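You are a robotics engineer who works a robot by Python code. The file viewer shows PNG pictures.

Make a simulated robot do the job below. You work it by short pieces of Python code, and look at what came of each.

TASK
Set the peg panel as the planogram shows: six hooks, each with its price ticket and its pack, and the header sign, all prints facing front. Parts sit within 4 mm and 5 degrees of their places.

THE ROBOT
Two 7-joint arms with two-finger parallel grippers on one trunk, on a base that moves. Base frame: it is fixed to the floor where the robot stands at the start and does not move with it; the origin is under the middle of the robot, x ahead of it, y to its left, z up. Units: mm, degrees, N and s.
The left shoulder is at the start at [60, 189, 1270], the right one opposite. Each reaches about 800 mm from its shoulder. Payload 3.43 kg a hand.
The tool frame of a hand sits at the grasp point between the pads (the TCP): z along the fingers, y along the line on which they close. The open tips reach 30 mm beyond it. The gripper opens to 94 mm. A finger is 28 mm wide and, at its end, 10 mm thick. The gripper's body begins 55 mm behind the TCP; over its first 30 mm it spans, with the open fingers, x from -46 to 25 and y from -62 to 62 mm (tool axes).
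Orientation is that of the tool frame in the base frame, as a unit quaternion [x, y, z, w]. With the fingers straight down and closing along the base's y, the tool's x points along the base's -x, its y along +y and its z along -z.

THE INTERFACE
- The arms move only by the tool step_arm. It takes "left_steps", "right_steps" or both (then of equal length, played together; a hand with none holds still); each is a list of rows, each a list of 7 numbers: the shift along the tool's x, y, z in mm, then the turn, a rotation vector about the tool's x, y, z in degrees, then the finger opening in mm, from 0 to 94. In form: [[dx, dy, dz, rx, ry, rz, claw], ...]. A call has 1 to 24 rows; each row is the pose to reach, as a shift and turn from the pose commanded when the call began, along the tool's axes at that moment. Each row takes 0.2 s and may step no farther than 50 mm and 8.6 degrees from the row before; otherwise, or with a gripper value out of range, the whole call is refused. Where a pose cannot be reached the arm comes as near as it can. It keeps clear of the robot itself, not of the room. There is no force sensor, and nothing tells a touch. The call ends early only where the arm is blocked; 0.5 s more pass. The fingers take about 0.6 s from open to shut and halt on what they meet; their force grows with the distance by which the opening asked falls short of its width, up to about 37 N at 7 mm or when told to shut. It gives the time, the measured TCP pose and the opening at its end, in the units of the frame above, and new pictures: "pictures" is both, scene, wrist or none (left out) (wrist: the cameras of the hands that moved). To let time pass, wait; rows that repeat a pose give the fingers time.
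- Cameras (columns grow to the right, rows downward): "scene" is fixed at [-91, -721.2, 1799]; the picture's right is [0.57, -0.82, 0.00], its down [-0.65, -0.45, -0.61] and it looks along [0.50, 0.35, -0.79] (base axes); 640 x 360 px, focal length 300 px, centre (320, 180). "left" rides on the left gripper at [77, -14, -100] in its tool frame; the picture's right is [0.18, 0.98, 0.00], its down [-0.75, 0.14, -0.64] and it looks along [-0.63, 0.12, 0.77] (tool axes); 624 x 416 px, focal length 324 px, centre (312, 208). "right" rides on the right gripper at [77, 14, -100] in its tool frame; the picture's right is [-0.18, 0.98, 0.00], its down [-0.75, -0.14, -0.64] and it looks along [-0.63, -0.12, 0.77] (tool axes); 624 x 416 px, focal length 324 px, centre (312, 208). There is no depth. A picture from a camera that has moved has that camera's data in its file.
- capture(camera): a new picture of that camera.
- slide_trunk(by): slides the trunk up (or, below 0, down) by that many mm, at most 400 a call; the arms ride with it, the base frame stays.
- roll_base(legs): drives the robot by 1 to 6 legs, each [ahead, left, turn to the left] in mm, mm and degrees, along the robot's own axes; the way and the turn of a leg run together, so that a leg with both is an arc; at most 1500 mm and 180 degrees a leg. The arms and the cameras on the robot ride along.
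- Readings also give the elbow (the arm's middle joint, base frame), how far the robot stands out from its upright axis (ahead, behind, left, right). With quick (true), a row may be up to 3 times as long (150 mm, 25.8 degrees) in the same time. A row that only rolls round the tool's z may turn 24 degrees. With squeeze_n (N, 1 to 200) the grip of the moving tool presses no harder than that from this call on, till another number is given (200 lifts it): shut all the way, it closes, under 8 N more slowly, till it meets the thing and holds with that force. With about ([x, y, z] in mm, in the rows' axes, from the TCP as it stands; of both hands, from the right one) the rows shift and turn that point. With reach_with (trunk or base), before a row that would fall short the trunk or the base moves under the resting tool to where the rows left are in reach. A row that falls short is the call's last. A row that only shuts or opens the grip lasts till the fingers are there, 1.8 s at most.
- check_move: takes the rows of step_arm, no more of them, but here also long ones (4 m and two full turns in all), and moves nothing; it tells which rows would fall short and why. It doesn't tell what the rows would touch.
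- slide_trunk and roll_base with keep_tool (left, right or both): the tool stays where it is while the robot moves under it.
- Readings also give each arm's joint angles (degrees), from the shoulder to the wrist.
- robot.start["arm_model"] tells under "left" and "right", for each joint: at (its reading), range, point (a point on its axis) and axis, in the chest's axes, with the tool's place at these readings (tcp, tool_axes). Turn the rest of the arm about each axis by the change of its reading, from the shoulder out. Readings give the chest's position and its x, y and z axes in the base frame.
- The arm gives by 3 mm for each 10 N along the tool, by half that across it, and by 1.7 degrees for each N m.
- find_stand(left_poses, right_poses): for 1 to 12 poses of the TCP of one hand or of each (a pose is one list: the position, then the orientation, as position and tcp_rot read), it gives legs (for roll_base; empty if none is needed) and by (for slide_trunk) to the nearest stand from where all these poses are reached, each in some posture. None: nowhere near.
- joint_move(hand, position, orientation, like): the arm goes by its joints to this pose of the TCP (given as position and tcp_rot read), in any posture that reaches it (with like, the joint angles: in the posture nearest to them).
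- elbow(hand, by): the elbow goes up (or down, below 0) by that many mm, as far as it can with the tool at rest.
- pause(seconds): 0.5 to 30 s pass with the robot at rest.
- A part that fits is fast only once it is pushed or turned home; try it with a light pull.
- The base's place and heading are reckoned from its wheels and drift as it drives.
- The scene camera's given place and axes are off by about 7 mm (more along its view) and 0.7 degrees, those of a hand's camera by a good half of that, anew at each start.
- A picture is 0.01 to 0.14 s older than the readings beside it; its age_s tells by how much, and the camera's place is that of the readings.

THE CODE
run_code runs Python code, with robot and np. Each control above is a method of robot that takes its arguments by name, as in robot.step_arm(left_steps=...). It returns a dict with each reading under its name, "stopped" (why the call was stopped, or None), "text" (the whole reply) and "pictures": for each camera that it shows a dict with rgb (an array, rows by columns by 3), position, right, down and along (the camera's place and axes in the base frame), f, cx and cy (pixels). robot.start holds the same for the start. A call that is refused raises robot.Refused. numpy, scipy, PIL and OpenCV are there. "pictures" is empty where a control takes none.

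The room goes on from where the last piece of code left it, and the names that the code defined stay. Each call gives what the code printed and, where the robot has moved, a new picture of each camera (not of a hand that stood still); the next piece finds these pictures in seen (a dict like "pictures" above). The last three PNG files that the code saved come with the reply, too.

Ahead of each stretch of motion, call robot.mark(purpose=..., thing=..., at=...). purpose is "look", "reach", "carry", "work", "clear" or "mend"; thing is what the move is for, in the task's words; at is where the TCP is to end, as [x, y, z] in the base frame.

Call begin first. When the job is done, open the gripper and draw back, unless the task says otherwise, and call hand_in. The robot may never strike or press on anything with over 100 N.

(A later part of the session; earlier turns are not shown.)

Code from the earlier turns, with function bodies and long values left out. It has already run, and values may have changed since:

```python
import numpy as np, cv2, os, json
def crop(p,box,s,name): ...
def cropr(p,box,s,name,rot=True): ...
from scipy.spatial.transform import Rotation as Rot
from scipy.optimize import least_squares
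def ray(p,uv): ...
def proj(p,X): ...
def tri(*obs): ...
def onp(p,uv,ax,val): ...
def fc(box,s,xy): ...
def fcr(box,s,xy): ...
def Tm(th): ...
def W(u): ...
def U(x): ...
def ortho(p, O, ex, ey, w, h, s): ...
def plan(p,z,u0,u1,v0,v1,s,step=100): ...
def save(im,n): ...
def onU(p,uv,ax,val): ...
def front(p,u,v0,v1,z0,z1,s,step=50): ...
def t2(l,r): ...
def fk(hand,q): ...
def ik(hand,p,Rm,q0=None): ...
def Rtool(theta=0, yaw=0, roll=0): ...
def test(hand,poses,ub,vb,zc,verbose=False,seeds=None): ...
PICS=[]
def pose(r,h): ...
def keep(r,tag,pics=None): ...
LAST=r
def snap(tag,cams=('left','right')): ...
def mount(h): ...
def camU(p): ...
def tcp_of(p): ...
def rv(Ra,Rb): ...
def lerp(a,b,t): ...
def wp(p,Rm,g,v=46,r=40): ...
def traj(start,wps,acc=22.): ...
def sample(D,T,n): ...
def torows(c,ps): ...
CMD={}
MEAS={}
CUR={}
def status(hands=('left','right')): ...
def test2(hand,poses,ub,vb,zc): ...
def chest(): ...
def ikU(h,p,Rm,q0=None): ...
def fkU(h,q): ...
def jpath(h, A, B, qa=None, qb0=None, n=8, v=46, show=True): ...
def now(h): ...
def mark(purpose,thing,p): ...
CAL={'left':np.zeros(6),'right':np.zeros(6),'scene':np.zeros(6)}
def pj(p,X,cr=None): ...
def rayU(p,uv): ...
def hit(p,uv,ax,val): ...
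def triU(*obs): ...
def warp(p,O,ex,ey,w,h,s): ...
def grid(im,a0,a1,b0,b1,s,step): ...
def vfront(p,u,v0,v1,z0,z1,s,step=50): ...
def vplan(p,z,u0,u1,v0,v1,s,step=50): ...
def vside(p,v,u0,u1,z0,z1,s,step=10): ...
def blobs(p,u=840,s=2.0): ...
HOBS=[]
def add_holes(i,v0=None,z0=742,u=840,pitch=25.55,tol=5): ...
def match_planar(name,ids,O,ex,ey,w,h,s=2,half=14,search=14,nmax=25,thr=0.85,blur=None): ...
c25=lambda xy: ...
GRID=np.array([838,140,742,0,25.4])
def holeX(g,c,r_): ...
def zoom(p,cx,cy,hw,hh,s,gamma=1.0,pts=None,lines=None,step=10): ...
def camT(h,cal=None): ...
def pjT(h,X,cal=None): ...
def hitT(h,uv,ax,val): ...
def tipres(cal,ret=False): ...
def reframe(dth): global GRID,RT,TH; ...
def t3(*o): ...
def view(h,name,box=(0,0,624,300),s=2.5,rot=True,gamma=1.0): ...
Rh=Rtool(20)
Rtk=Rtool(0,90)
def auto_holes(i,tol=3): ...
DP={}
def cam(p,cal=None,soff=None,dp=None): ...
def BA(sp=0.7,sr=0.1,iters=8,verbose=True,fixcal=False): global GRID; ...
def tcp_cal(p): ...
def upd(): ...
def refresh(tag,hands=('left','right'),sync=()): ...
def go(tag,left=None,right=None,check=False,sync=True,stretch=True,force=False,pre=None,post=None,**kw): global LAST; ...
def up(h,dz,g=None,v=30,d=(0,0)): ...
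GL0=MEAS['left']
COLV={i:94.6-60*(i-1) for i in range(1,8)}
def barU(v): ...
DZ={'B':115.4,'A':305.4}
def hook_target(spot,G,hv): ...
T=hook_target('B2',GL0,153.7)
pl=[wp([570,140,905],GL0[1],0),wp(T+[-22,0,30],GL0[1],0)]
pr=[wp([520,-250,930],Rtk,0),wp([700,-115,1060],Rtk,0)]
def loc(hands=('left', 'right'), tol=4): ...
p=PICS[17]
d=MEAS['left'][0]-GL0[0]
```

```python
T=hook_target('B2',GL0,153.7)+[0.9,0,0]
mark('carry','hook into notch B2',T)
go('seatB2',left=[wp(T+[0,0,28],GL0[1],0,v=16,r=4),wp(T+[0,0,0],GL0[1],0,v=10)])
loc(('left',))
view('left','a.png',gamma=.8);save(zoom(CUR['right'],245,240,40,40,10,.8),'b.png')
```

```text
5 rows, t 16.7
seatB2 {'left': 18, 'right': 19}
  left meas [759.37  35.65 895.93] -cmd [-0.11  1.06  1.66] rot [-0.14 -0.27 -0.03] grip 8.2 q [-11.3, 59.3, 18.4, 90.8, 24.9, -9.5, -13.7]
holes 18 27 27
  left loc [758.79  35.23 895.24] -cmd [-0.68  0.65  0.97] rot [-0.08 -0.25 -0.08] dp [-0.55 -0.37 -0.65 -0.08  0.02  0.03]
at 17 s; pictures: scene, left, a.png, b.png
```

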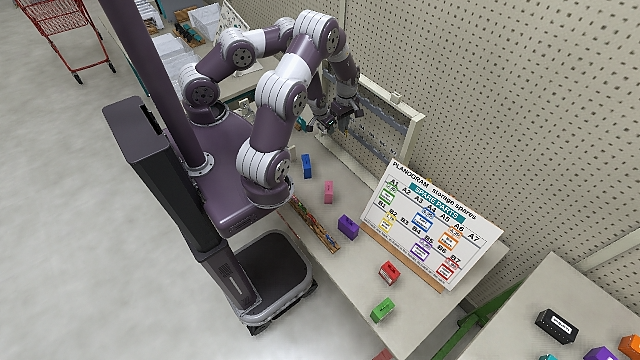

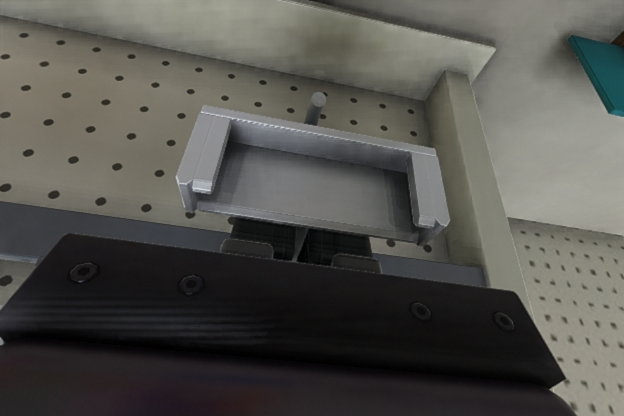

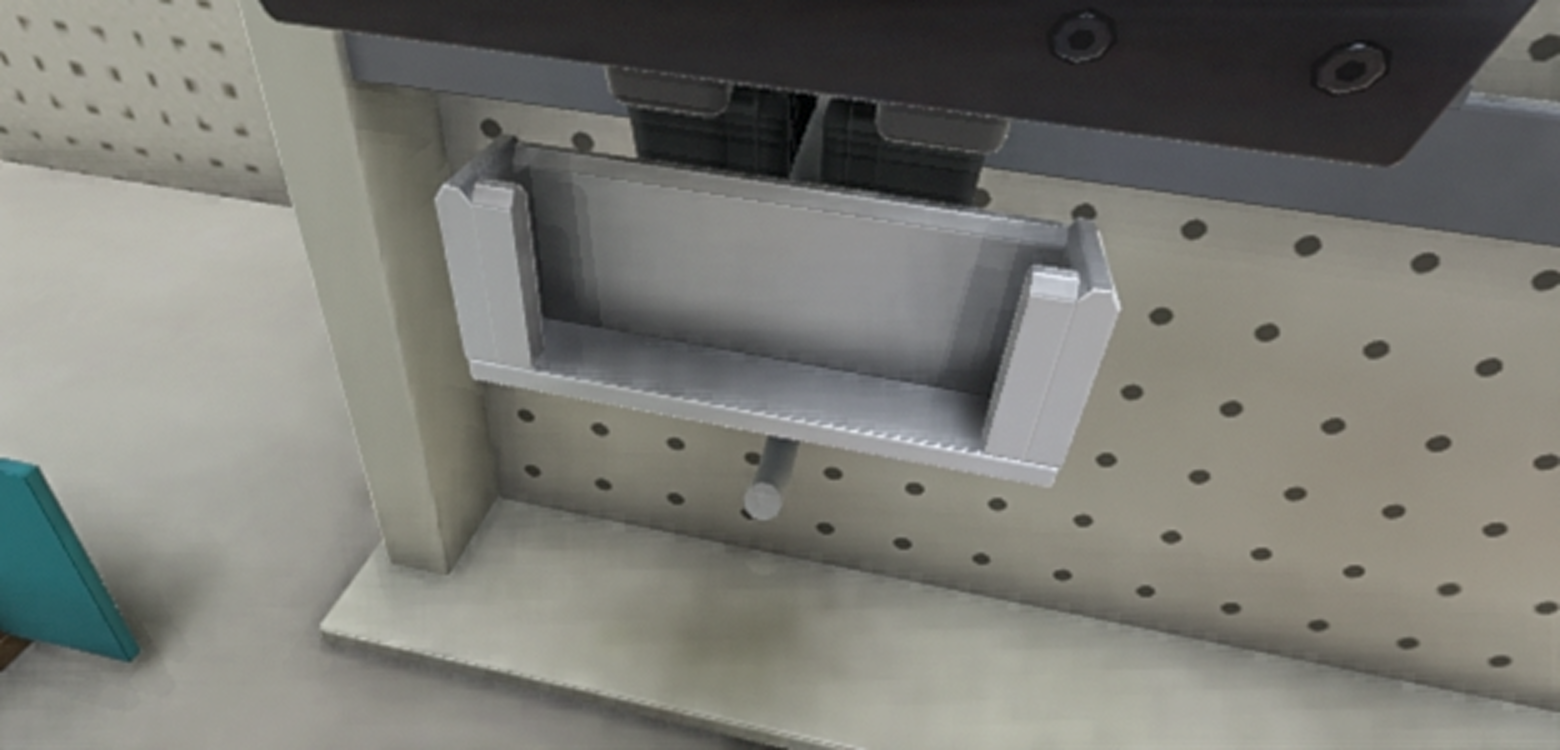

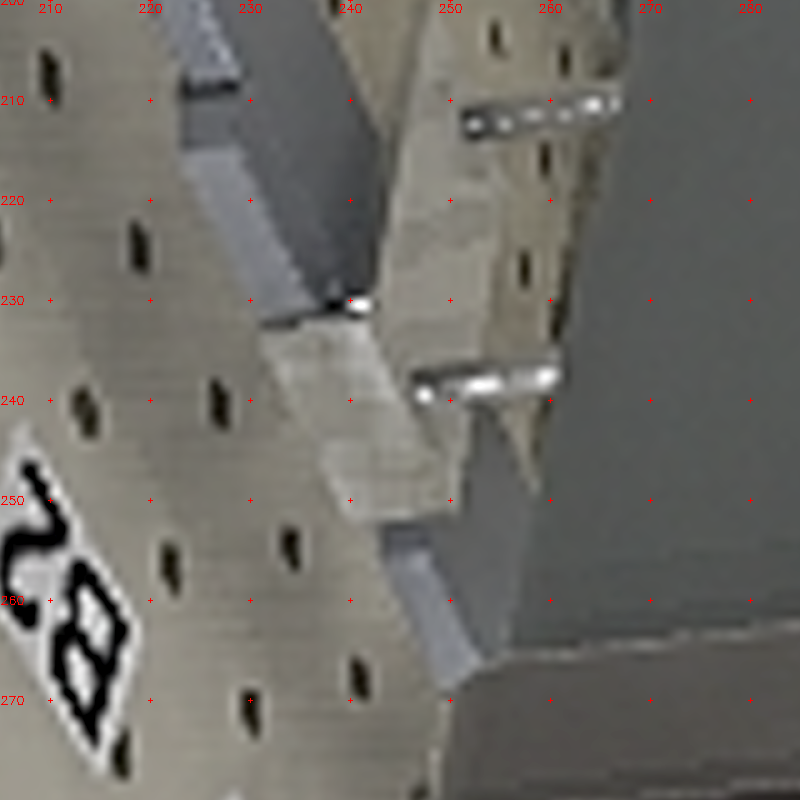

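```python
def go(tag,left=None,right=None,check=False,sync=True,stretch=True,force=False,pre=None,post=None,delay=None,**kw):
    global LAST
    plans={h:w for h,w in (('left',left),('right',right)) if w}
    pre=pre or {};post=post or {};delay=delay or {}
    hands=[h for h in ('left','right') if h in plans or h in pre or h in post]
    st={h:((MEAS[h][0],MEAS[h][1],CMD[h][2]) if sync is True or (sync and h in sync) else CMD[h]) for h in hands}
    s0={h:(st[h][0],st[h][1],pre.get(h,st[h][2])) for h in hands}
    tr={h:traj(s0[h],plans[h]) for h in plans}
    ns={h:max(1,int(np.ceil(tr[h][1][-1]-0.05))) for h in plans};n=max(ns[h]+delay.get(h,0) for h in ns) if ns else 0
    ps={}
    for h in hands:
        if h in plans:
            d=delay.get(h,0);m=n-d if stretch else ns[h]
            ps[h]=[s0[h]]*d+sample(*tr[h],m);ps[h]+=[ps[h][-1]]*(n-m-d)
        else: ps[h]=[s0[h]]*n
        if pre: ps[h]=[s0[h]]+ps[h]
        if post:
            e=ps[h][-1] if ps[h] else s0[h]
            ps[h]=ps[h]+([e] if n else [])+[(e[0],e[1],post.get(h,e[2]))]
    n=len(ps[hands[0]])
    idx=np.unique(np.linspace(0,n-1,min(n,24)).round().astype(int))
    c=robot.check_move(**{h+'_steps':torows(st[h],[ps[h][i] for i in idx]) for h in hands})
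    ok='every row is in reach' in c['text']
    if check or not ok: print(tag,n,'rows:',c['text'])
    if check:
        if check==2:
            for i in range(n): print(i,[np.round(ps[h][i][0]).astype(int).tolist() for h in hands])
        return ok
    if not ok and not force: raise RuntimeError('not in reach')
    k=int(np.ceil(n/24));cuts=np.linspace(0,n,k+1).round().astype(int);bad=False
    for a,b in zip(cuts[:-1],cuts[1:]):
        LAST=robot.step_arm(**{h+'_steps':torows(st[h],ps[h][a:b]) for h in hands},**kw)
        for h in hands: st[h]=CMD[h]=ps[h][b-1]
        if LAST['stopped'] or 'out of reach' in LAST['text']: print('STOPPED',LAST['text']);bad=True;break
    print(n,'rows, t',LAST['t'])
    refresh(tag);status(tuple(hands))
    if bad: raise RuntimeError('stopped')
    return LAST
def back(h,d,g,v=30,r=25): return wp(MEAS[h][0]-d*MEAS[h][1][:,2],MEAS[h][1],g,v=v,r=r)
def slot(spot):
    v=COLV[int(spot[1])];return np.array([496.6+barU(v)-584.5,v,811.5+DZ[spot[0]]])
pl=[back('left',105,24,r=20),wp([640,190,975],Rh,24),wp([520,221.7,850],Rh,24)]
pr=[wp(slot('B2')+[-3,-40,50.4+60],Rtk,0,r=30),wp(slot('B2')+[0,0,50.4+12],Rtk,0,v=25)]
go('x',left=pl,right=pr,pre=dict(left=22),delay=dict(right=6),check=2)
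```

```text
x 14 rows: every row is in reach
0 [[759, 35, 895], [699, -116, 1061]]
1 [[755, 35, 906], [699, -116, 1061]]
2 [[745, 35, 932], [699, -116, 1061]]
3 [[735, 35, 959], [699, -116, 1061]]
4 [[724, 38, 985], [699, -116, 1061]]
5 [[703, 71, 989], [699, -116, 1061]]
6 [[683, 109, 985], [699, -116, 1061]]
7 [[663, 148, 980], [700, -106, 1059]]
8 [[639, 182, 970], [704, -79, 1053]]
9 [[609, 198, 943], [710, -39, 1044]]
10 [[579, 206, 912], [714, -6, 1032]]
11 [[550, 214, 881], [716, 14, 1014]]
12 [[528, 220, 858], [717, 28, 997]]
13 [[520, 222, 850], [717, 35, 989]]
at 17 s; pictures: scene
```

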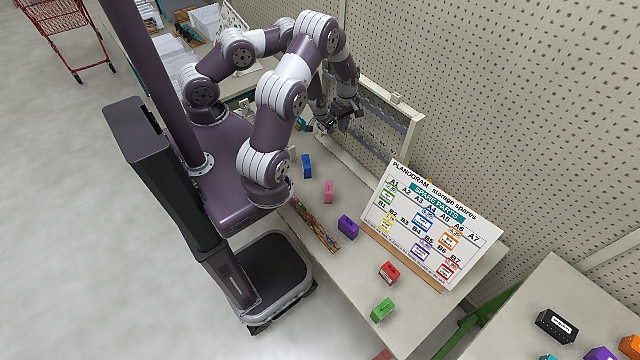

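```python
mark('carry','yellow price ticket to B2; left hand lets go of the hook',pr[-1]['p'])
go('tkB2',left=pl,right=pr,pre=dict(left=22),delay=dict(right=6))
loc()
view('left','a.png',gamma=.8);save(zoom(CUR['right'],290,120,90,80,6,.8),'b.png')
```

```text
14 rows, t 20.7
tkB2 {'left': 20, 'right': 21}
  left meas [519.89 223.17 850.34] -cmd [-0.11  1.47  0.34] rot [-0.2  -0.07 -0.07] grip 24.3 q [37.1, 52.6, 48.4, 107.2, -16.1, -45.9, -23.5]
  right meas [715.96  36.31 986.42] -cmd [-1.36  1.71 -2.88] rot [ 0.21  0.24 -0.42] grip 2.7 q [-36.4, 59.8, 10.2, 67.0, -0.6, 42.9, -54.0]
holes 20 5 5
holes 21 12 29
  left loc [519.74 223.19 849.82] -cmd [-0.26  1.49 -0.18] rot [-0.23 -0.01 -0.05] dp [-0.07 -0.   -0.41  0.03  0.07 -0.01]
  right loc [717.2   36.12 987.67] -cmd [-0.12  1.52 -1.63] rot [ 0.25  0.25 -0.35] dp [ 1.05 -0.17  1.24 -0.   -0.05 -0.07]
at 21 s; pictures: scene, right, left, a.png, b.png
```

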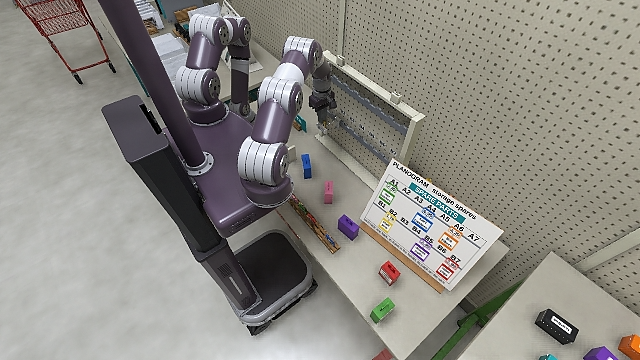

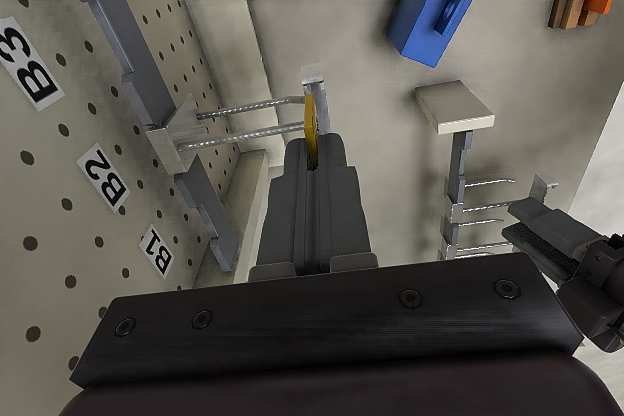

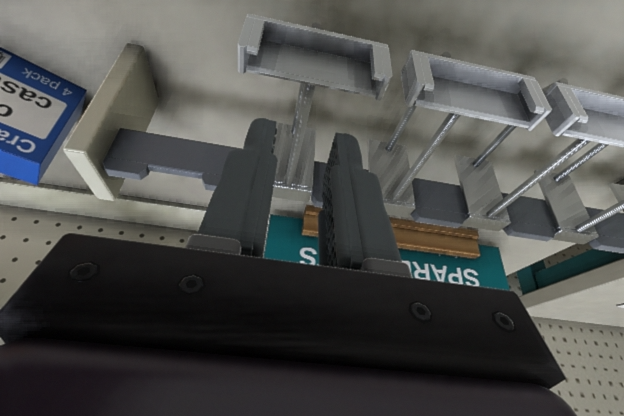

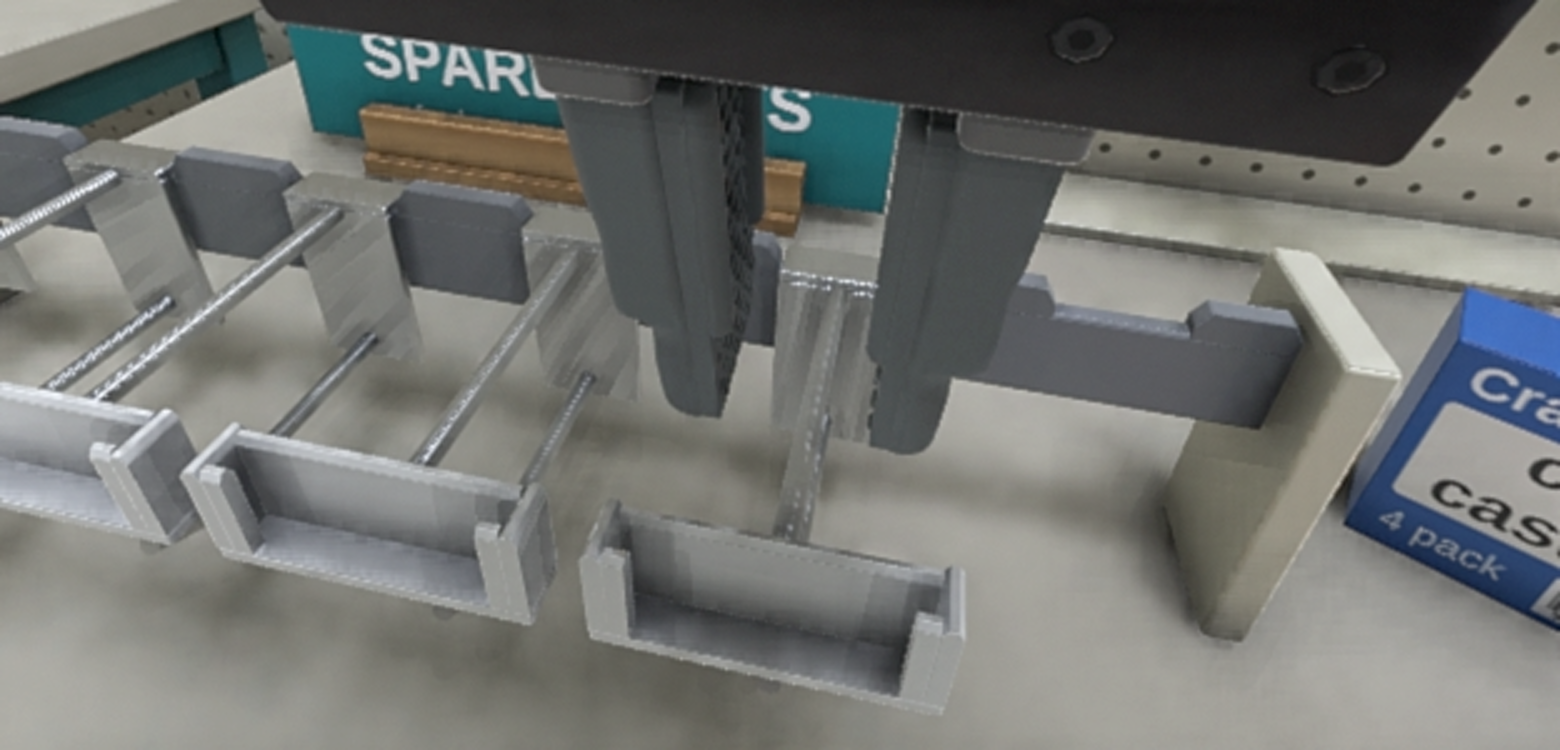

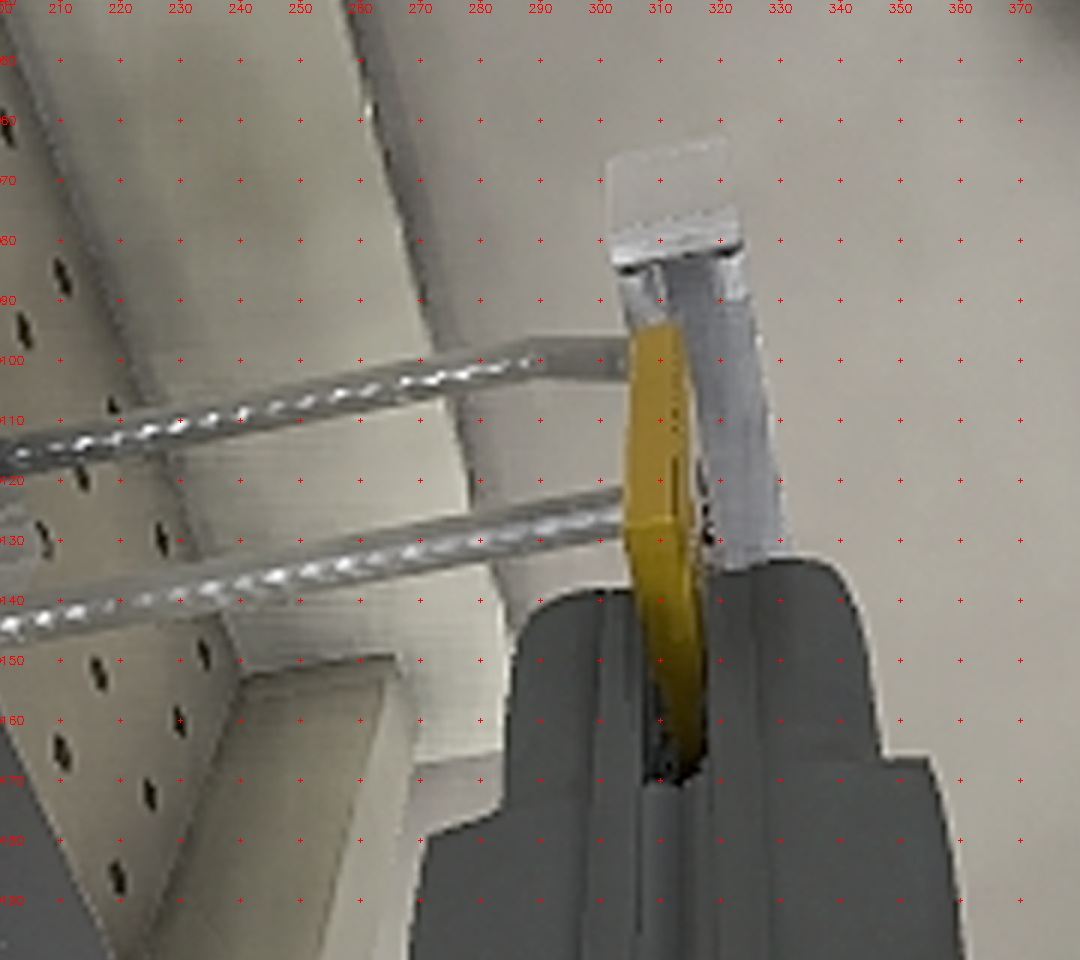

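```python
loc(('right',),5)
def box_lines(lo,hi):
    import itertools
    P_=np.array(list(itertools.product(*zip(lo,hi))),float)
    return [(P_[i],P_[j]) for i in range(8) for j in range(i+1,8) if bin(i^j).count('1')==1]
p=CUR['right']
save(np.hstack([zoom(p,313,88,22,30,16,1.0,step=5),zoom(p,185,135,40,48,10,.8)]),'a.png')
```

```text
holes 21 28 29
  right loc [717.26  36.18 987.59] -cmd [-0.06  1.58 -1.71] rot [ 0.28  0.24 -0.32] dp [ 1.04 -0.12  1.14  0.   -0.07 -0.1 ]
at 21 s; pictures: a.png
```

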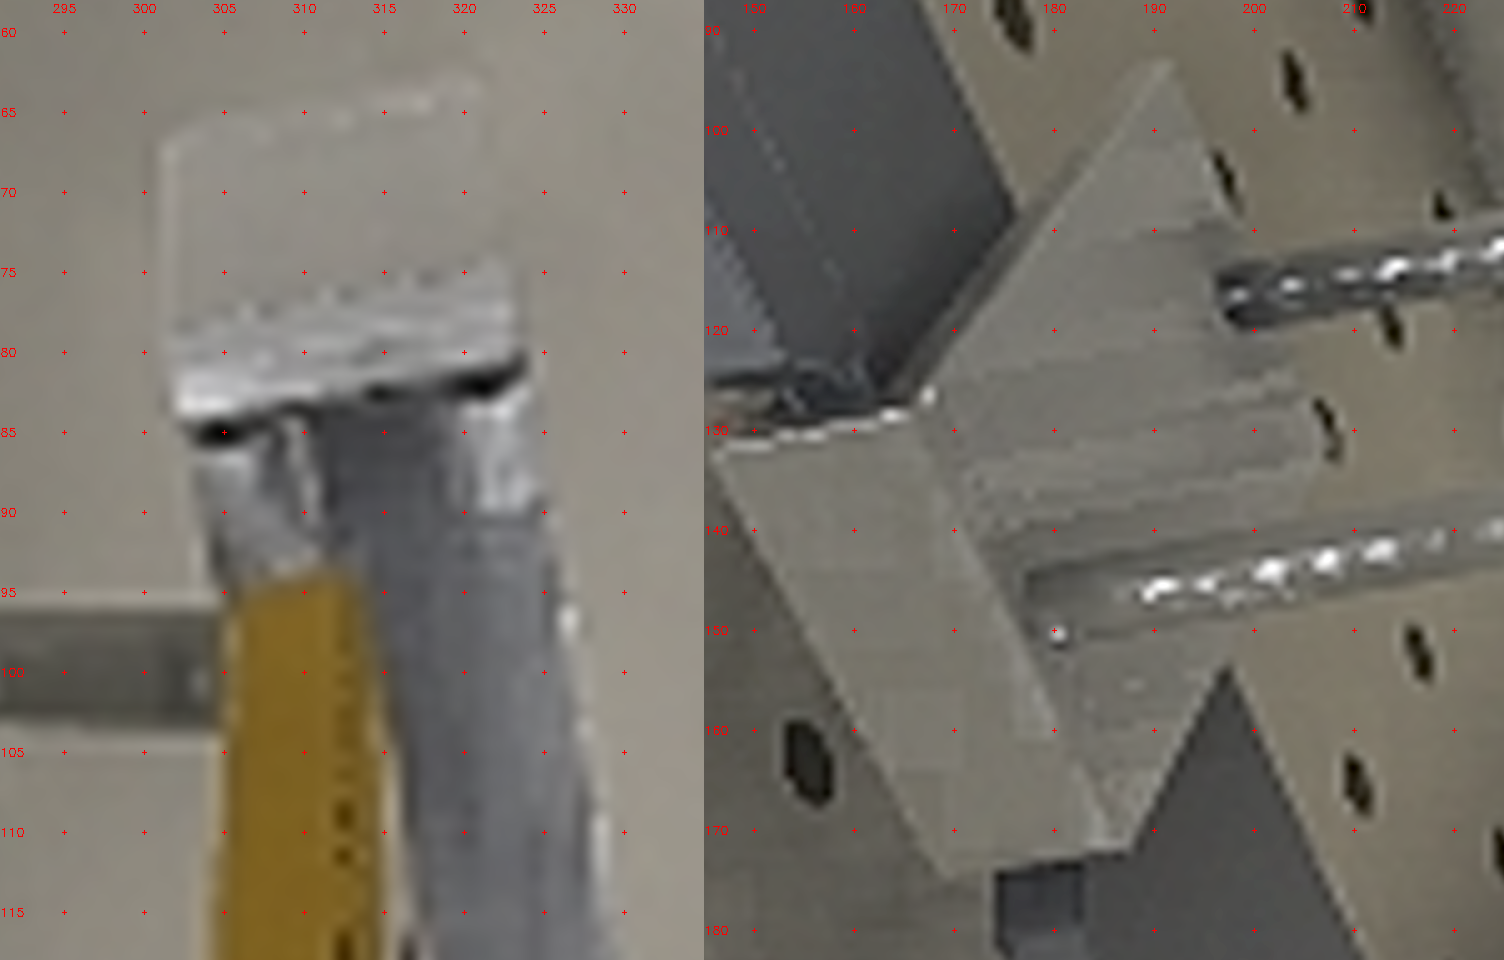

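```python
p=CUR['right']
print('bottom',hit(p,(300.8,66.6),2,904.9),hit(p,(321.2,62.6),2,904.9))
print('shoulder',hit(p,(301.3,78.3),2,924.4),hit(p,(323.0,74.0),2,924.4))
print('inner',hit(p,(302.3,86.3),2,924.4),hit(p,(324,82),2,924.4))
print('lip inner',hit(p,(320.0,88),2,925),'back inner',hit(p,(310.7,89),2,924.4))
print('saddle',[hit(p,uv,2,922.9) for uv in [(145.5,132),(166,128),(169.5,175),(188,172)]])
print('wires',hit(p,(177,147.5),1,34.6),hit(p,(303,125),1,34.6),hit(p,(196,117),1,34.6),hit(p,(289,99.5),1,34.6))
print('ticket near bottom',MEAS['right'][0]+MEAS['right'][1]@np.array([25.35,0.33,50.4]),hitT('right',(309.5,93.8),2,50.4),'slot',slot('B2'))
p=CUR['left'];print('hook5 holder',hit(p,c25((944,714)),2,789.3),hit(p,c25((590,638)),2,789.3))
```

```text
bottom [722.09   7.03 904.9 ] [710.77   6.9  904.9 ]
shoulder [721.11   7.13 924.4 ] [710.07   6.93 924.4 ]
inner [721.38  11.11 924.4 ] [710.18  10.88 924.4 ]
lip inner [712.62  13.29 925.  ] back inner [717.41  13.19 924.4 ]
saddle [array([814.23,  21.61, 922.9 ]), array([801.57,  21.3 , 922.9 ]), array([814.02,  51.35, 922.9 ]), array([801.63,  51.19, 922.9 ])]
wires [801.66  34.6  921.52] [725.82  34.6  918.58] [802.77  34.6  878.61] [736.88  34.6  875.77]
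ticket near bottom [717.32  10.61 937.29] [25.12  0.26 50.4 ] slot [717.32  34.6  926.9 ]
hook5 holder [490.93 192.47 789.3 ] [490.31 251.03 789.3 ]
at 21 s; pictures: none, as the robot has not moved
```

```python
Pr=MEAS['right'][0]+[-1.7,1.4,0]
mark('carry','yellow price ticket into its holder; left hand to the next hook',Pr+[0,0,-20])
go('insB2',left=[wp([526,221.7,825],Rh,24,v=25,r=10),wp([537.6,221.7,778.9],Rh,24,v=20)],right=[wp(Pr+[0,0,-5],Rtk,0,v=8,r=2),wp(Pr+[0,0,-20],Rtk,0,v=6)])
loc(('right',),5)
view('left','a.png',gamma=.8);save(zoom(CUR['right'],300,120,60,55,9,.9),'b.png')
```

```text
5 rows, t 22.2
insB2 {'left': 22, 'right': 23}
  left meas [536.4  220.22 780.37] -cmd [-1.2  -1.48  1.47] rot [ 0.22  0.24 -0.12] grip 24.3 q [33.7, 67.5, 46.2, 91.7, -15.9, -43.1, -19.9]
  right meas [716.15  39.03 975.76] -cmd [0.58 1.45 8.18] rot [-0.37 -0.71  0.12] grip 2.7 q [-36.1, 61.8, 10.2, 65.4, 1.0, 42.4, -55.0]
holes 23 20 21
  right loc [716.04  38.04 976.5 ] -cmd [0.47 0.46 8.91] rot [-0.26 -0.73  0.13] dp [-0.33 -1.02  0.68  0.02 -0.11 -0.01]
at 22 s; pictures: scene, right, left, a.png, b.png
```

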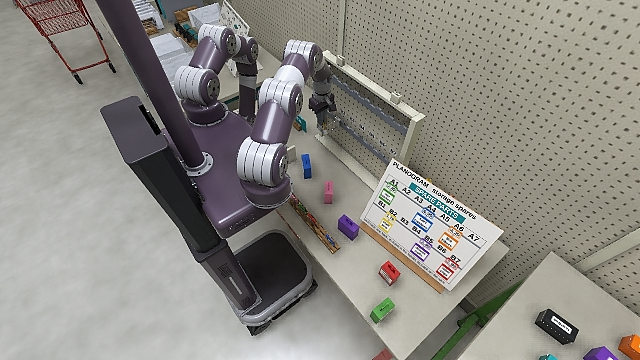

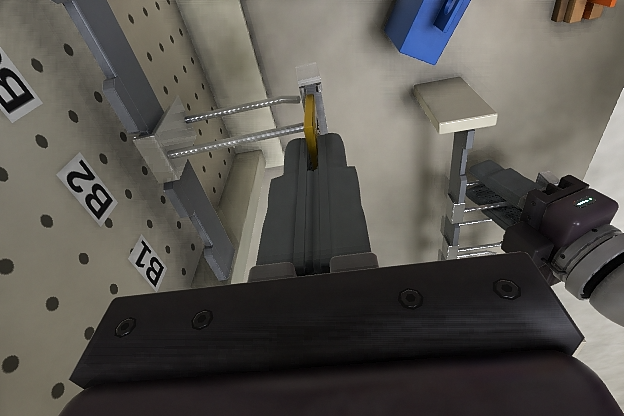

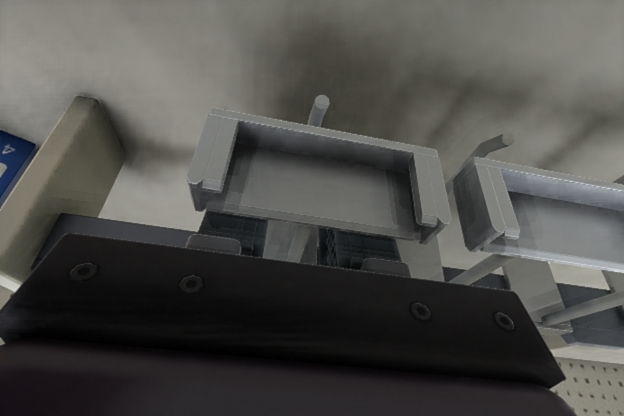

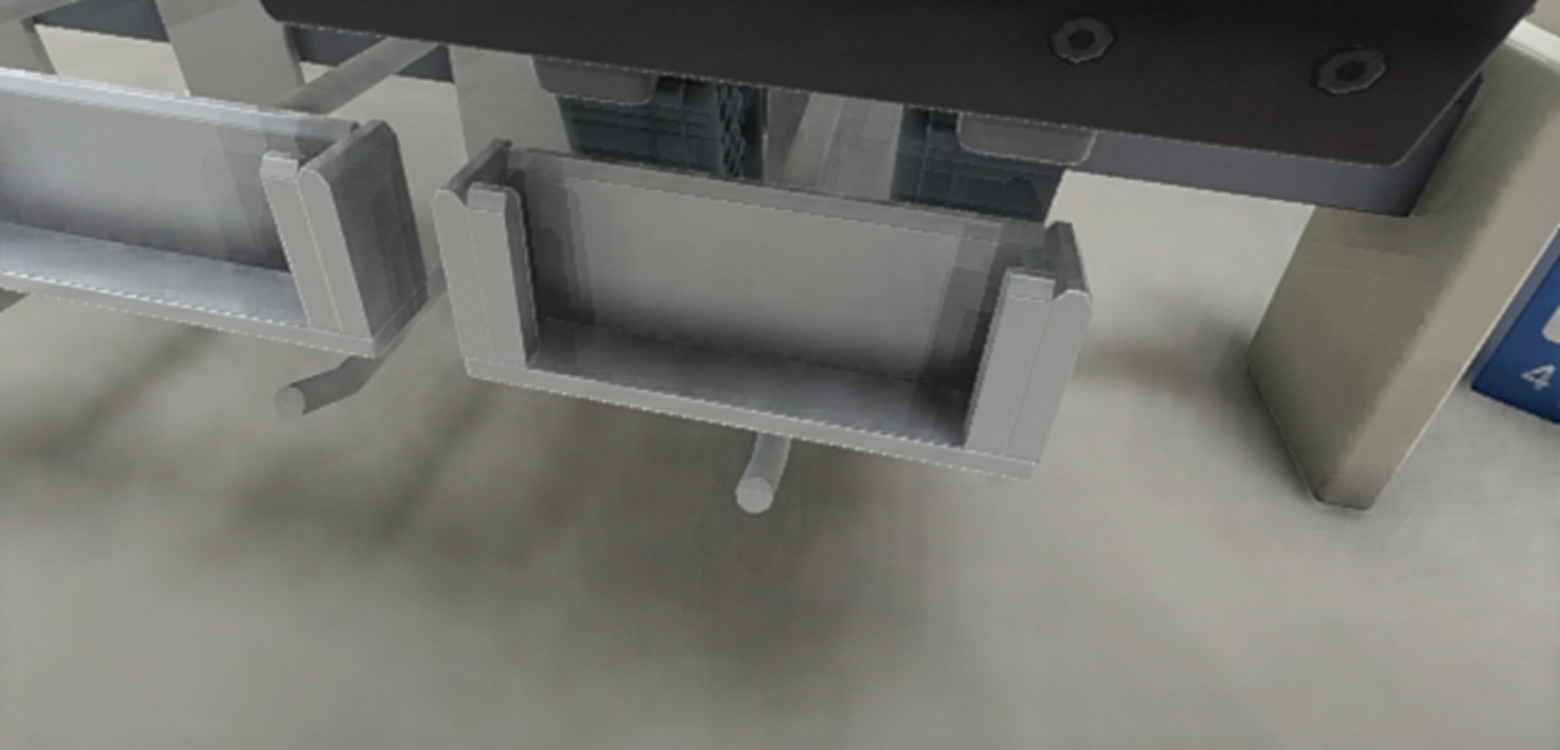

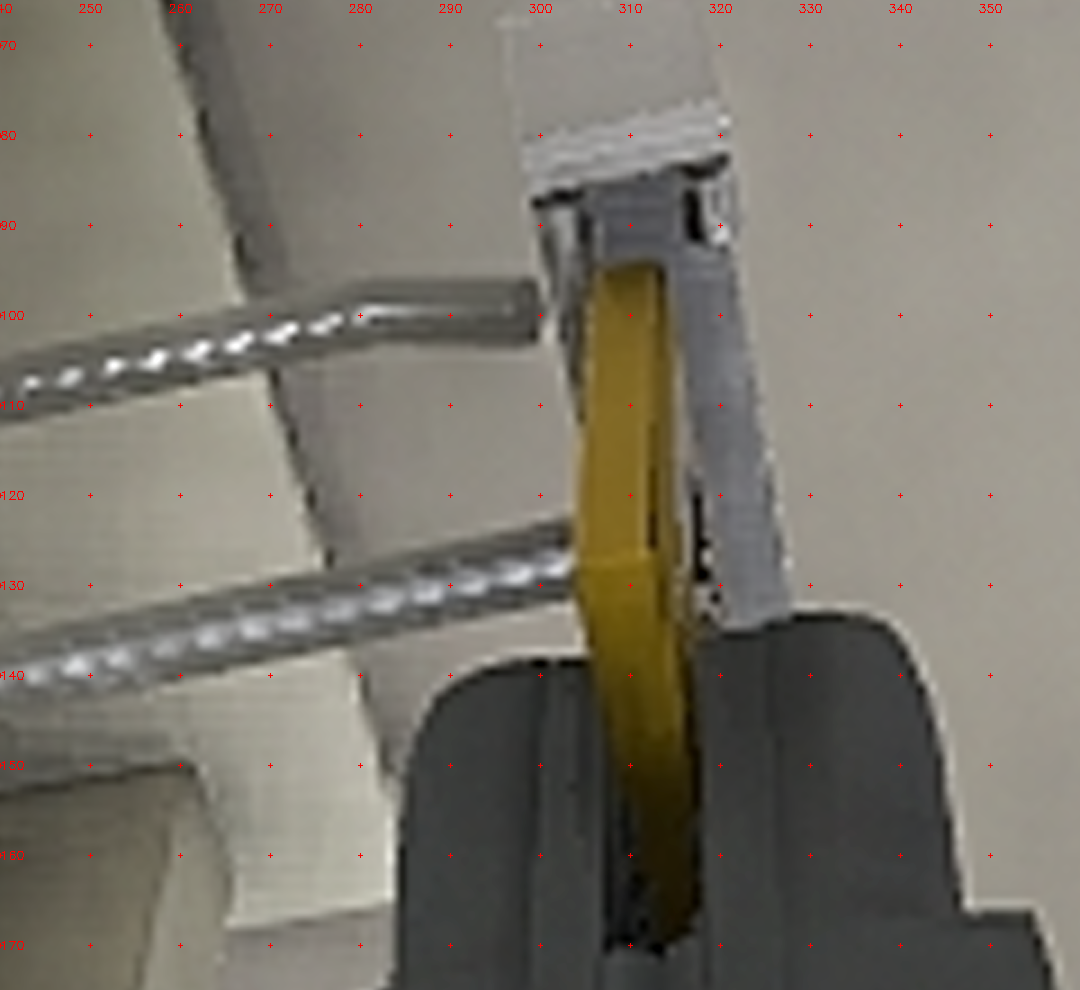

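```python
p=CUR['right']
for zt in (50.4,52,53.3):
    tk=hitT('right',(309.7,94.3),2,zt);w=MEAS['right'][0]+MEAS['right'][1]@tk
    print(zt,'ticket corner tool',tk,'world',w,' wall inner',hit(p,(309.7,86.0),2,w[2]-1.6),'outer',hit(p,(309,78),2,w[2]-1.6),'lip',hit(p,(316.3,89),2,w[2]-1.6)[0],'back',hit(p,(306,90),2,w[2]-1.6)[0])
print('outer shoulder',t3((23,(297.8,80.5)),(21,(301.3,78.3))),t3((23,(320.3,76.0)),(21,(323.0,74.0))))
save(zoom(p,310,85,22,26,20,1.0,step=5),'a.png')
```

```text
50.4 ticket corner tool [24.96  0.32 50.4 ] world [715.43  13.73 925.79]  wall inner [714.8   10.42 924.19] outer [714.43   6.7  924.19] lip 711.9734639809279 back 716.900556659956
52 ticket corner tool [24.37  0.2  52.  ] world [715.55  14.34 924.2 ]  wall inner [714.92  10.99 922.6 ] outer [714.54   7.23 922.6 ] lip 712.0602848614067 back 717.0382346590842
53.3 ticket corner tool [23.89  0.09 53.3 ] world [715.65  14.83 922.9 ]  wall inner [715.01  11.45 921.3 ] outer [714.63   7.67 921.3 ] lip 712.1308268267957 back 717.1500980333758
outer shoulder (array([724.8 ,  20.9 , 881.51]), [[-0.9, -0.3], [0.9, 0.3]]) (array([710.5 ,  15.87, 896.47]), [[-0.8, -0.1], [0.8, 0.1]])
at 22 s; pictures: a.png
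```

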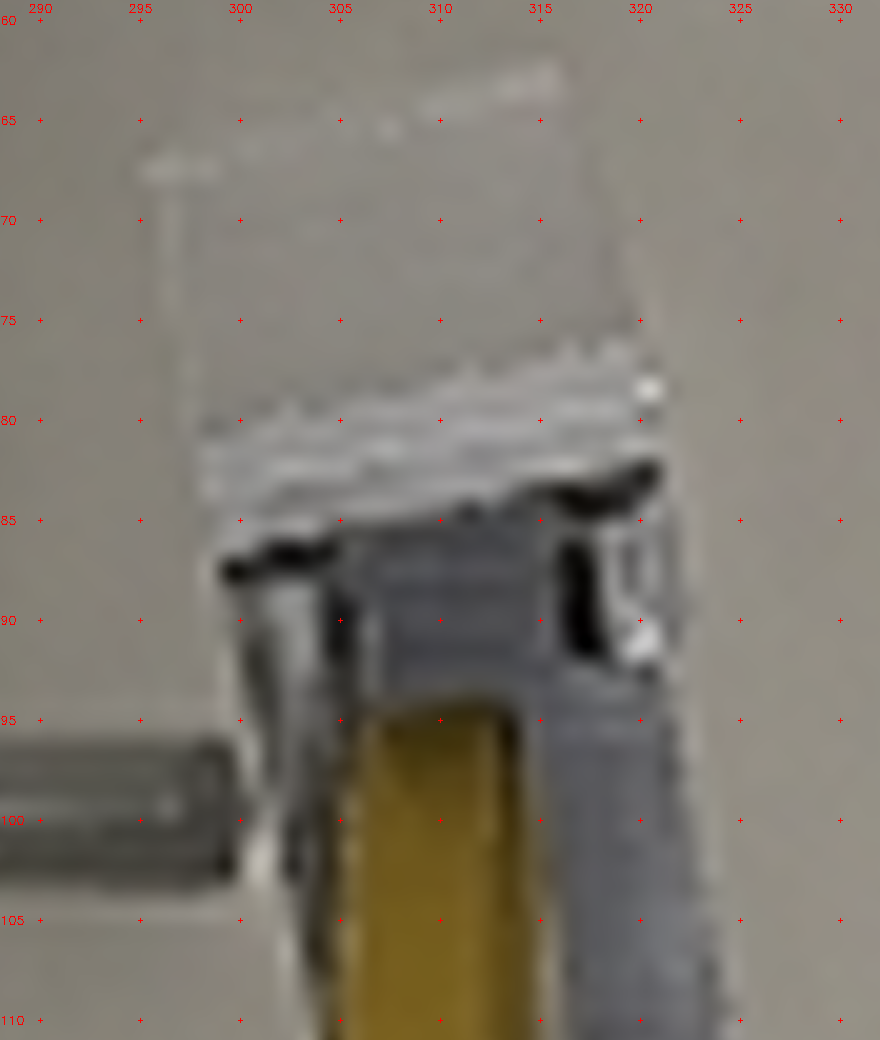

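```python
mark('mend','yellow price ticket',[714.8,36.4,979])
c=CMD['right'][0]
go('fixB2',right=[wp([c[0],c[1],979],Rtk,0,v=10,r=1),wp([714.8,36.4,979],Rtk,0,v=6)],sync=False)
loc(('right',),5)
save(zoom(CUR['right'],310,85,22,26,20,1.0,step=5),'a.png')
```

```text
2 rows, t 23.1
fixB2 {'left': 24, 'right': 25}
  right meas [715.82  34.41 978.45] -cmd [ 1.02 -1.99 -0.55] rot [-0.29  0.06  0.26] grip 2.7 q [-36.3, 60.7, 10.5, 66.4, 0.1, 42.5, -54.0]
holes 25 22 24
  right loc [716.09  35.92 978.93] -cmd [ 1.29 -0.48 -0.07] rot [-0.25  0.    0.21] dp [ 0.27  1.39  0.39  0.06 -0.04  0.05]
at 23 s; pictures: scene, a.png
```

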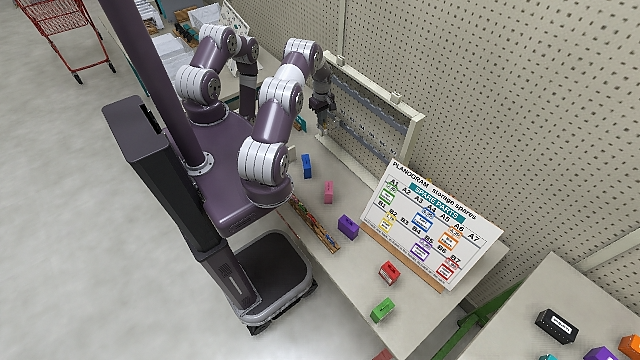

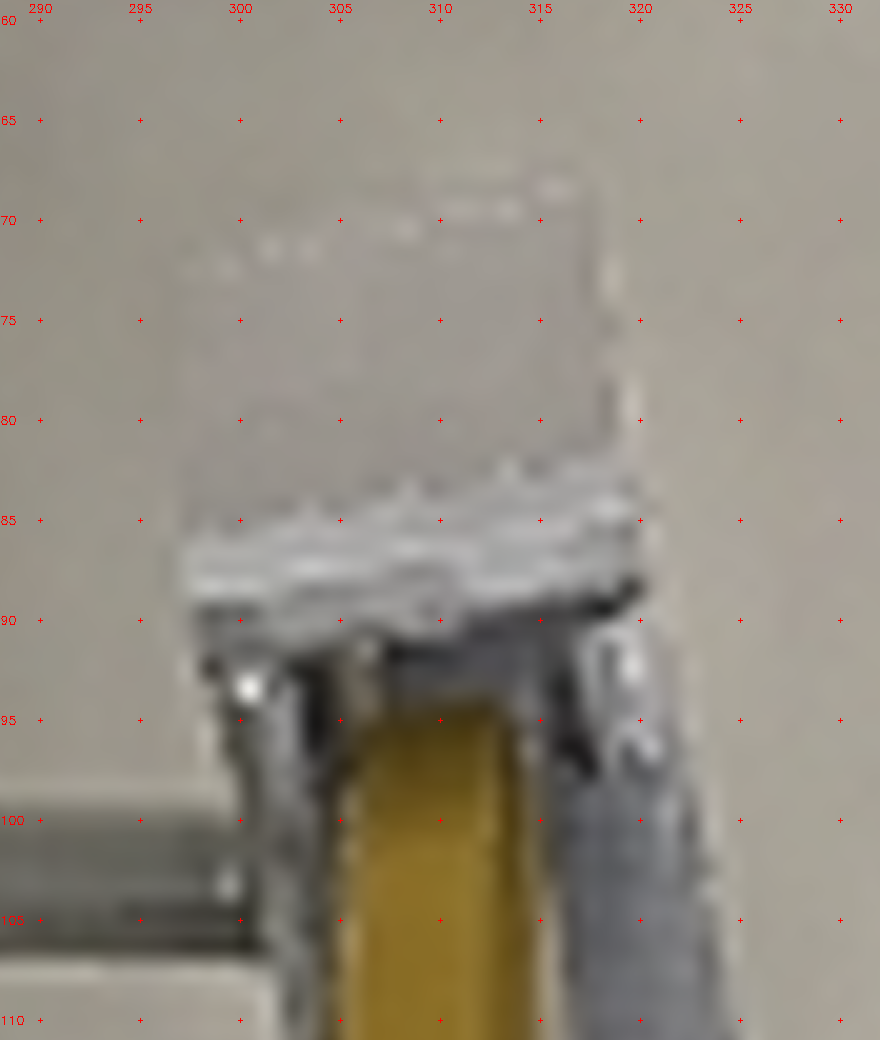

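```python
c=CMD['right'][0]
mark('carry','yellow price ticket into its holder',c+[0,.3,-9])
go('ins2B2',right=[wp(c+[0,.3,-9],Rtk,0,v=4)],sync=False)
loc(('right',),5)
save(zoom(CUR['right'],310,85,22,26,20,1.0,step=5),'a.png')
```

```text
3 rows, t 24.1
ins2B2 {'left': 26, 'right': 27}
  right meas [716.84  36.36 970.5 ] -cmd [ 2.04 -0.34  0.5 ] rot [-0.22  0.11  0.16] grip 2.7 q [-36.4, 62.1, 10.5, 65.3, 0.0, 42.3, -53.8]
holes 27 21 23
  right loc [716.22  36.56 970.79] -cmd [ 1.42 -0.14  0.79] rot [-0.26  0.12  0.21] dp [-0.62  0.24  0.32 -0.02  0.04 -0.05]
at 24 s; pictures: scene, right, a.png
```

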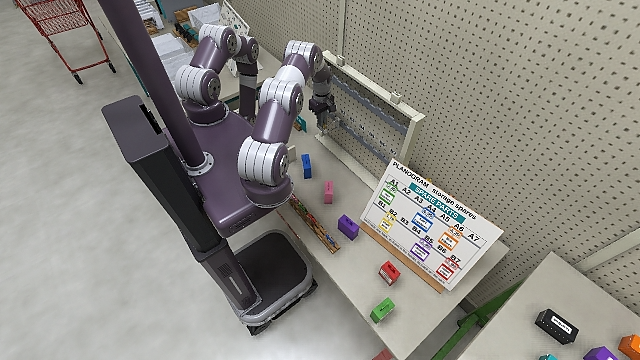

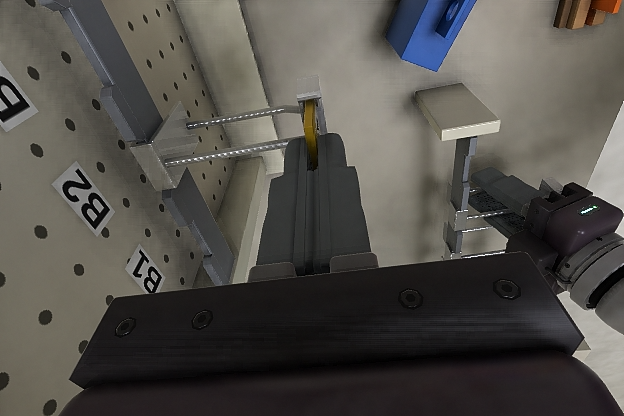

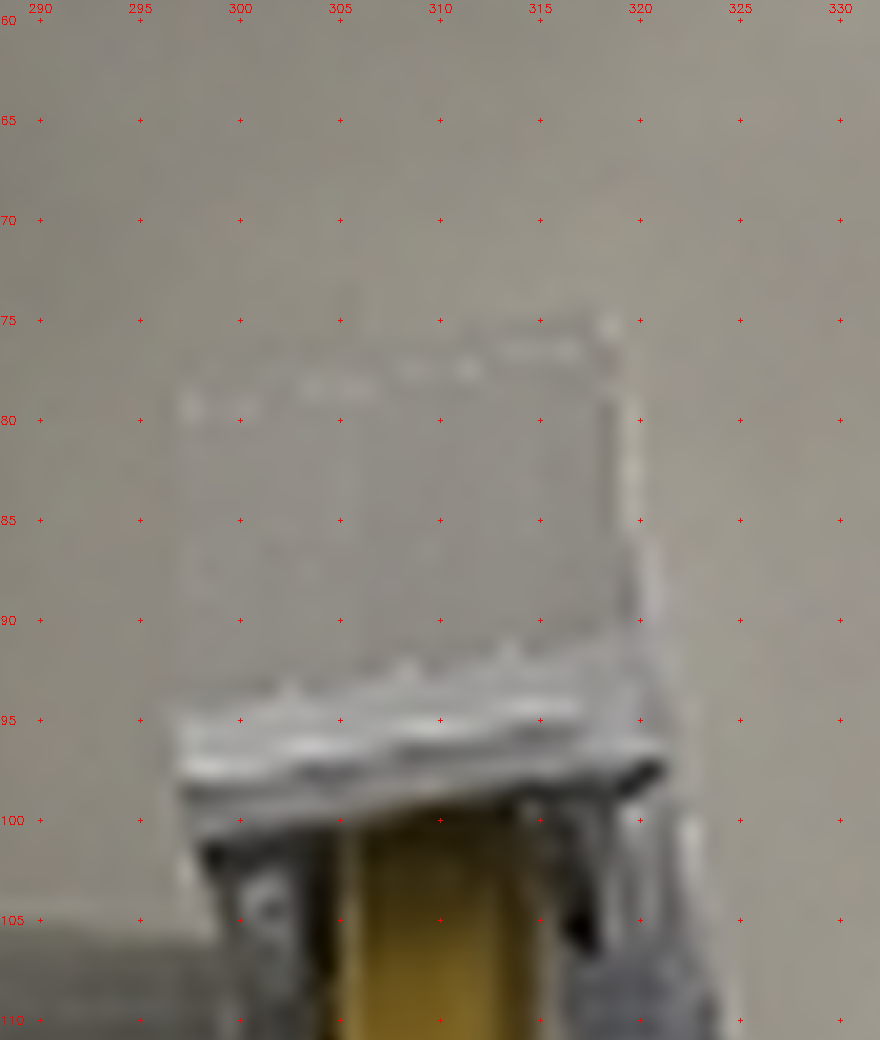

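```python
def edgefit(p,segfun,x0,sig,rng=(6,3,2),cr=None,step=4,sm=0.8,minedge=2.0,verbose=False):
    # segfun(x)-> list of 3D segments; fits x so that they lie on image edges
    im=cv2.GaussianBlur(p['rgb'].astype(np.float32),(0,0),sm);x=np.array(x0,float);x0=x.copy();cr=cam(p) if cr is None else cr
    for R0 in rng:
        S_=np.array(segfun(x));obs=[]
        for k,(A,B) in enumerate(S_):
            a,b=pj(p,A,cr),pj(p,B,cr);Ln=np.linalg.norm(b-a)
            if Ln<4: continue
            t=(b-a)/Ln;nr=np.array([-t[1],t[0]]);m=max(1,int(Ln/12))
            for j in range(m):
                ts=np.linspace(j+.08,j+.92,8)/m;ts=0.06+0.88*ts;Q=pj(p,A+ts[:,None]*(B-A),cr)
                if (Q<3).any() or (Q[:,0]>p['rgb'].shape[1]-3).any(): continue
                ds=np.arange(-R0-1,R0+1.01,.25);G=Q[:,None,:]+ds[None,:,None]*nr-0.5
                pr=cv2.remap(im,G[...,0].astype(np.float32),G[...,1].astype(np.float32),cv2.INTER_LINEAR).mean(0)
                g=np.linalg.norm(pr[4:]-pr[:-4],axis=1)/np.sqrt(3);dd=ds[2:-2]
                gw=g*np.exp(-.5*(dd/(R0*1.0))**2);i=gw.argmax()
                while 0<i<len(g)-1 and max(g[i-1],g[i+1])>g[i]: i+=1 if g[i+1]>g[i-1] else -1
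                if i in(0,len(g)-1) or g[i]<minedge: continue
                obs.append((k,ts.mean(),pj(p,A+ts.mean()*(B-A),cr)+nr*dd[i],nr))
        K=np.array([o[0] for o in obs]);Tt=np.array([o[1] for o in obs]);Q=np.array([o[2] for o in obs]);Nn=np.array([o[3] for o in obs])
        def f(x):
            S_=np.array(segfun(x));X=S_[K,0]+Tt[:,None]*(S_[K,1]-S_[K,0])
            return np.r_[((pj(p,X,cr)-Q)*Nn).sum(1)/0.5,(x-x0)/np.array(sig)]
        r=least_squares(f,x,loss='cauchy');x=r.x
    if verbose: print('edges',len(obs),'med res',np.round(np.median(abs(r.fun[:len(obs)]))*.5,2),'sd',np.sqrt(np.diag(np.linalg.pinv(r.jac.T@r.jac))))
    return x
def over(p,segs,cx,cy,hw,hh,s,cr=None,gamma=.8,step=10): return zoom(p,cx,cy,hw,hh,s,gamma,lines=[(pj(p,a,cr),pj(p,b,cr)) for a,b in segs],step=step)
# holder front outline from picture 12, in the tool frame, about the hook's rack frame
G12=tcp_cal(PICS[12])
def hp(uv,u=491.3): return hit(PICS[12],uv,0,u)
HF=[(hp((202.5,106.3)),hp((434.5,148.0))),(hp((200,113)),hp((176,178))),(hp((436.5,156)),hp((449.5,219))),(hp((230.5,120.5)),hp((212,183))),(hp((410.5,152.5)),hp((419,215))),(hp((232,120)),hp((409,151.5))),(hp((193,181)),hp((212,183))),(hp((419.5,216)),hp((434.5,218.5)))]
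HF=np.array(HF);print(HF[0],HF[1],HF[2])
HFT=(HF-G12[0])@G12[1]
def hook_in_hand(p,x0=None,show=None):
    # shift (rack axes u,v,z) and turn of the hook against its place in picture 12
    piv=(np.array([530,153.7,802])-G12[0])@G12[1]
    def sf(x): return (HFT-piv)@(G12[1].T@Rot.from_rotvec(np.radians(x[3:])).as_matrix()@G12[1]).T+piv+x[:3]@G12[1]
    cr=camT('left');x=edgefit(p,sf,np.zeros(6) if x0 is None else x0,[5,5,5,1,.3,.5],rng=(9,5,3,2),cr=cr,verbose=True)
    if show: save(over(p,sf(x),315,165,150,85,5,cr),show)
    return x
for i in (12,14,16,18): print(i,hook_in_hand(PICS[i]))
print(hook_in_hand(CUR['left'],show='a.png'))
```

```text
[[491.3  124.75 789.54]
 [491.3  183.19 789.12]] [[491.3  124.71 791.78]
 [491.3  124.42 810.42]] [[491.3  183.38 791.74]
 [491.3  184.03 809.91]]
edges 53 med res 0.05 sd [0.1  0.19 0.42 0.36 0.8  0.39]
12 [-0.45 -0.27 -0.99 -0.3   2.77 -0.55]
edges 56 med res 0.25 sd [0.12 0.21 0.19 0.38 0.35 0.39]
14 [-0.41 -0.18  0.1   0.16  0.12 -0.39]
edges 55 med res 0.2 sd [0.09 0.16 0.18 0.32 0.34 0.32]
16 [-0.44 -0.2   0.18  0.28  0.12 -0.42]
edges 56 med res 0.11 sd [0.08 0.15 0.19 0.27 0.31 0.31]
18 [-0.44 -0.21  0.09  0.18  0.31 -0.38]
edges 55 med res 0.24 sd [0.1  0.15 0.17 0.28 0.29 0.28]
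[ 0.16  1.17 -1.55  0.41 -0.05 -0.06]
at 24 s; pictures: a.png
```

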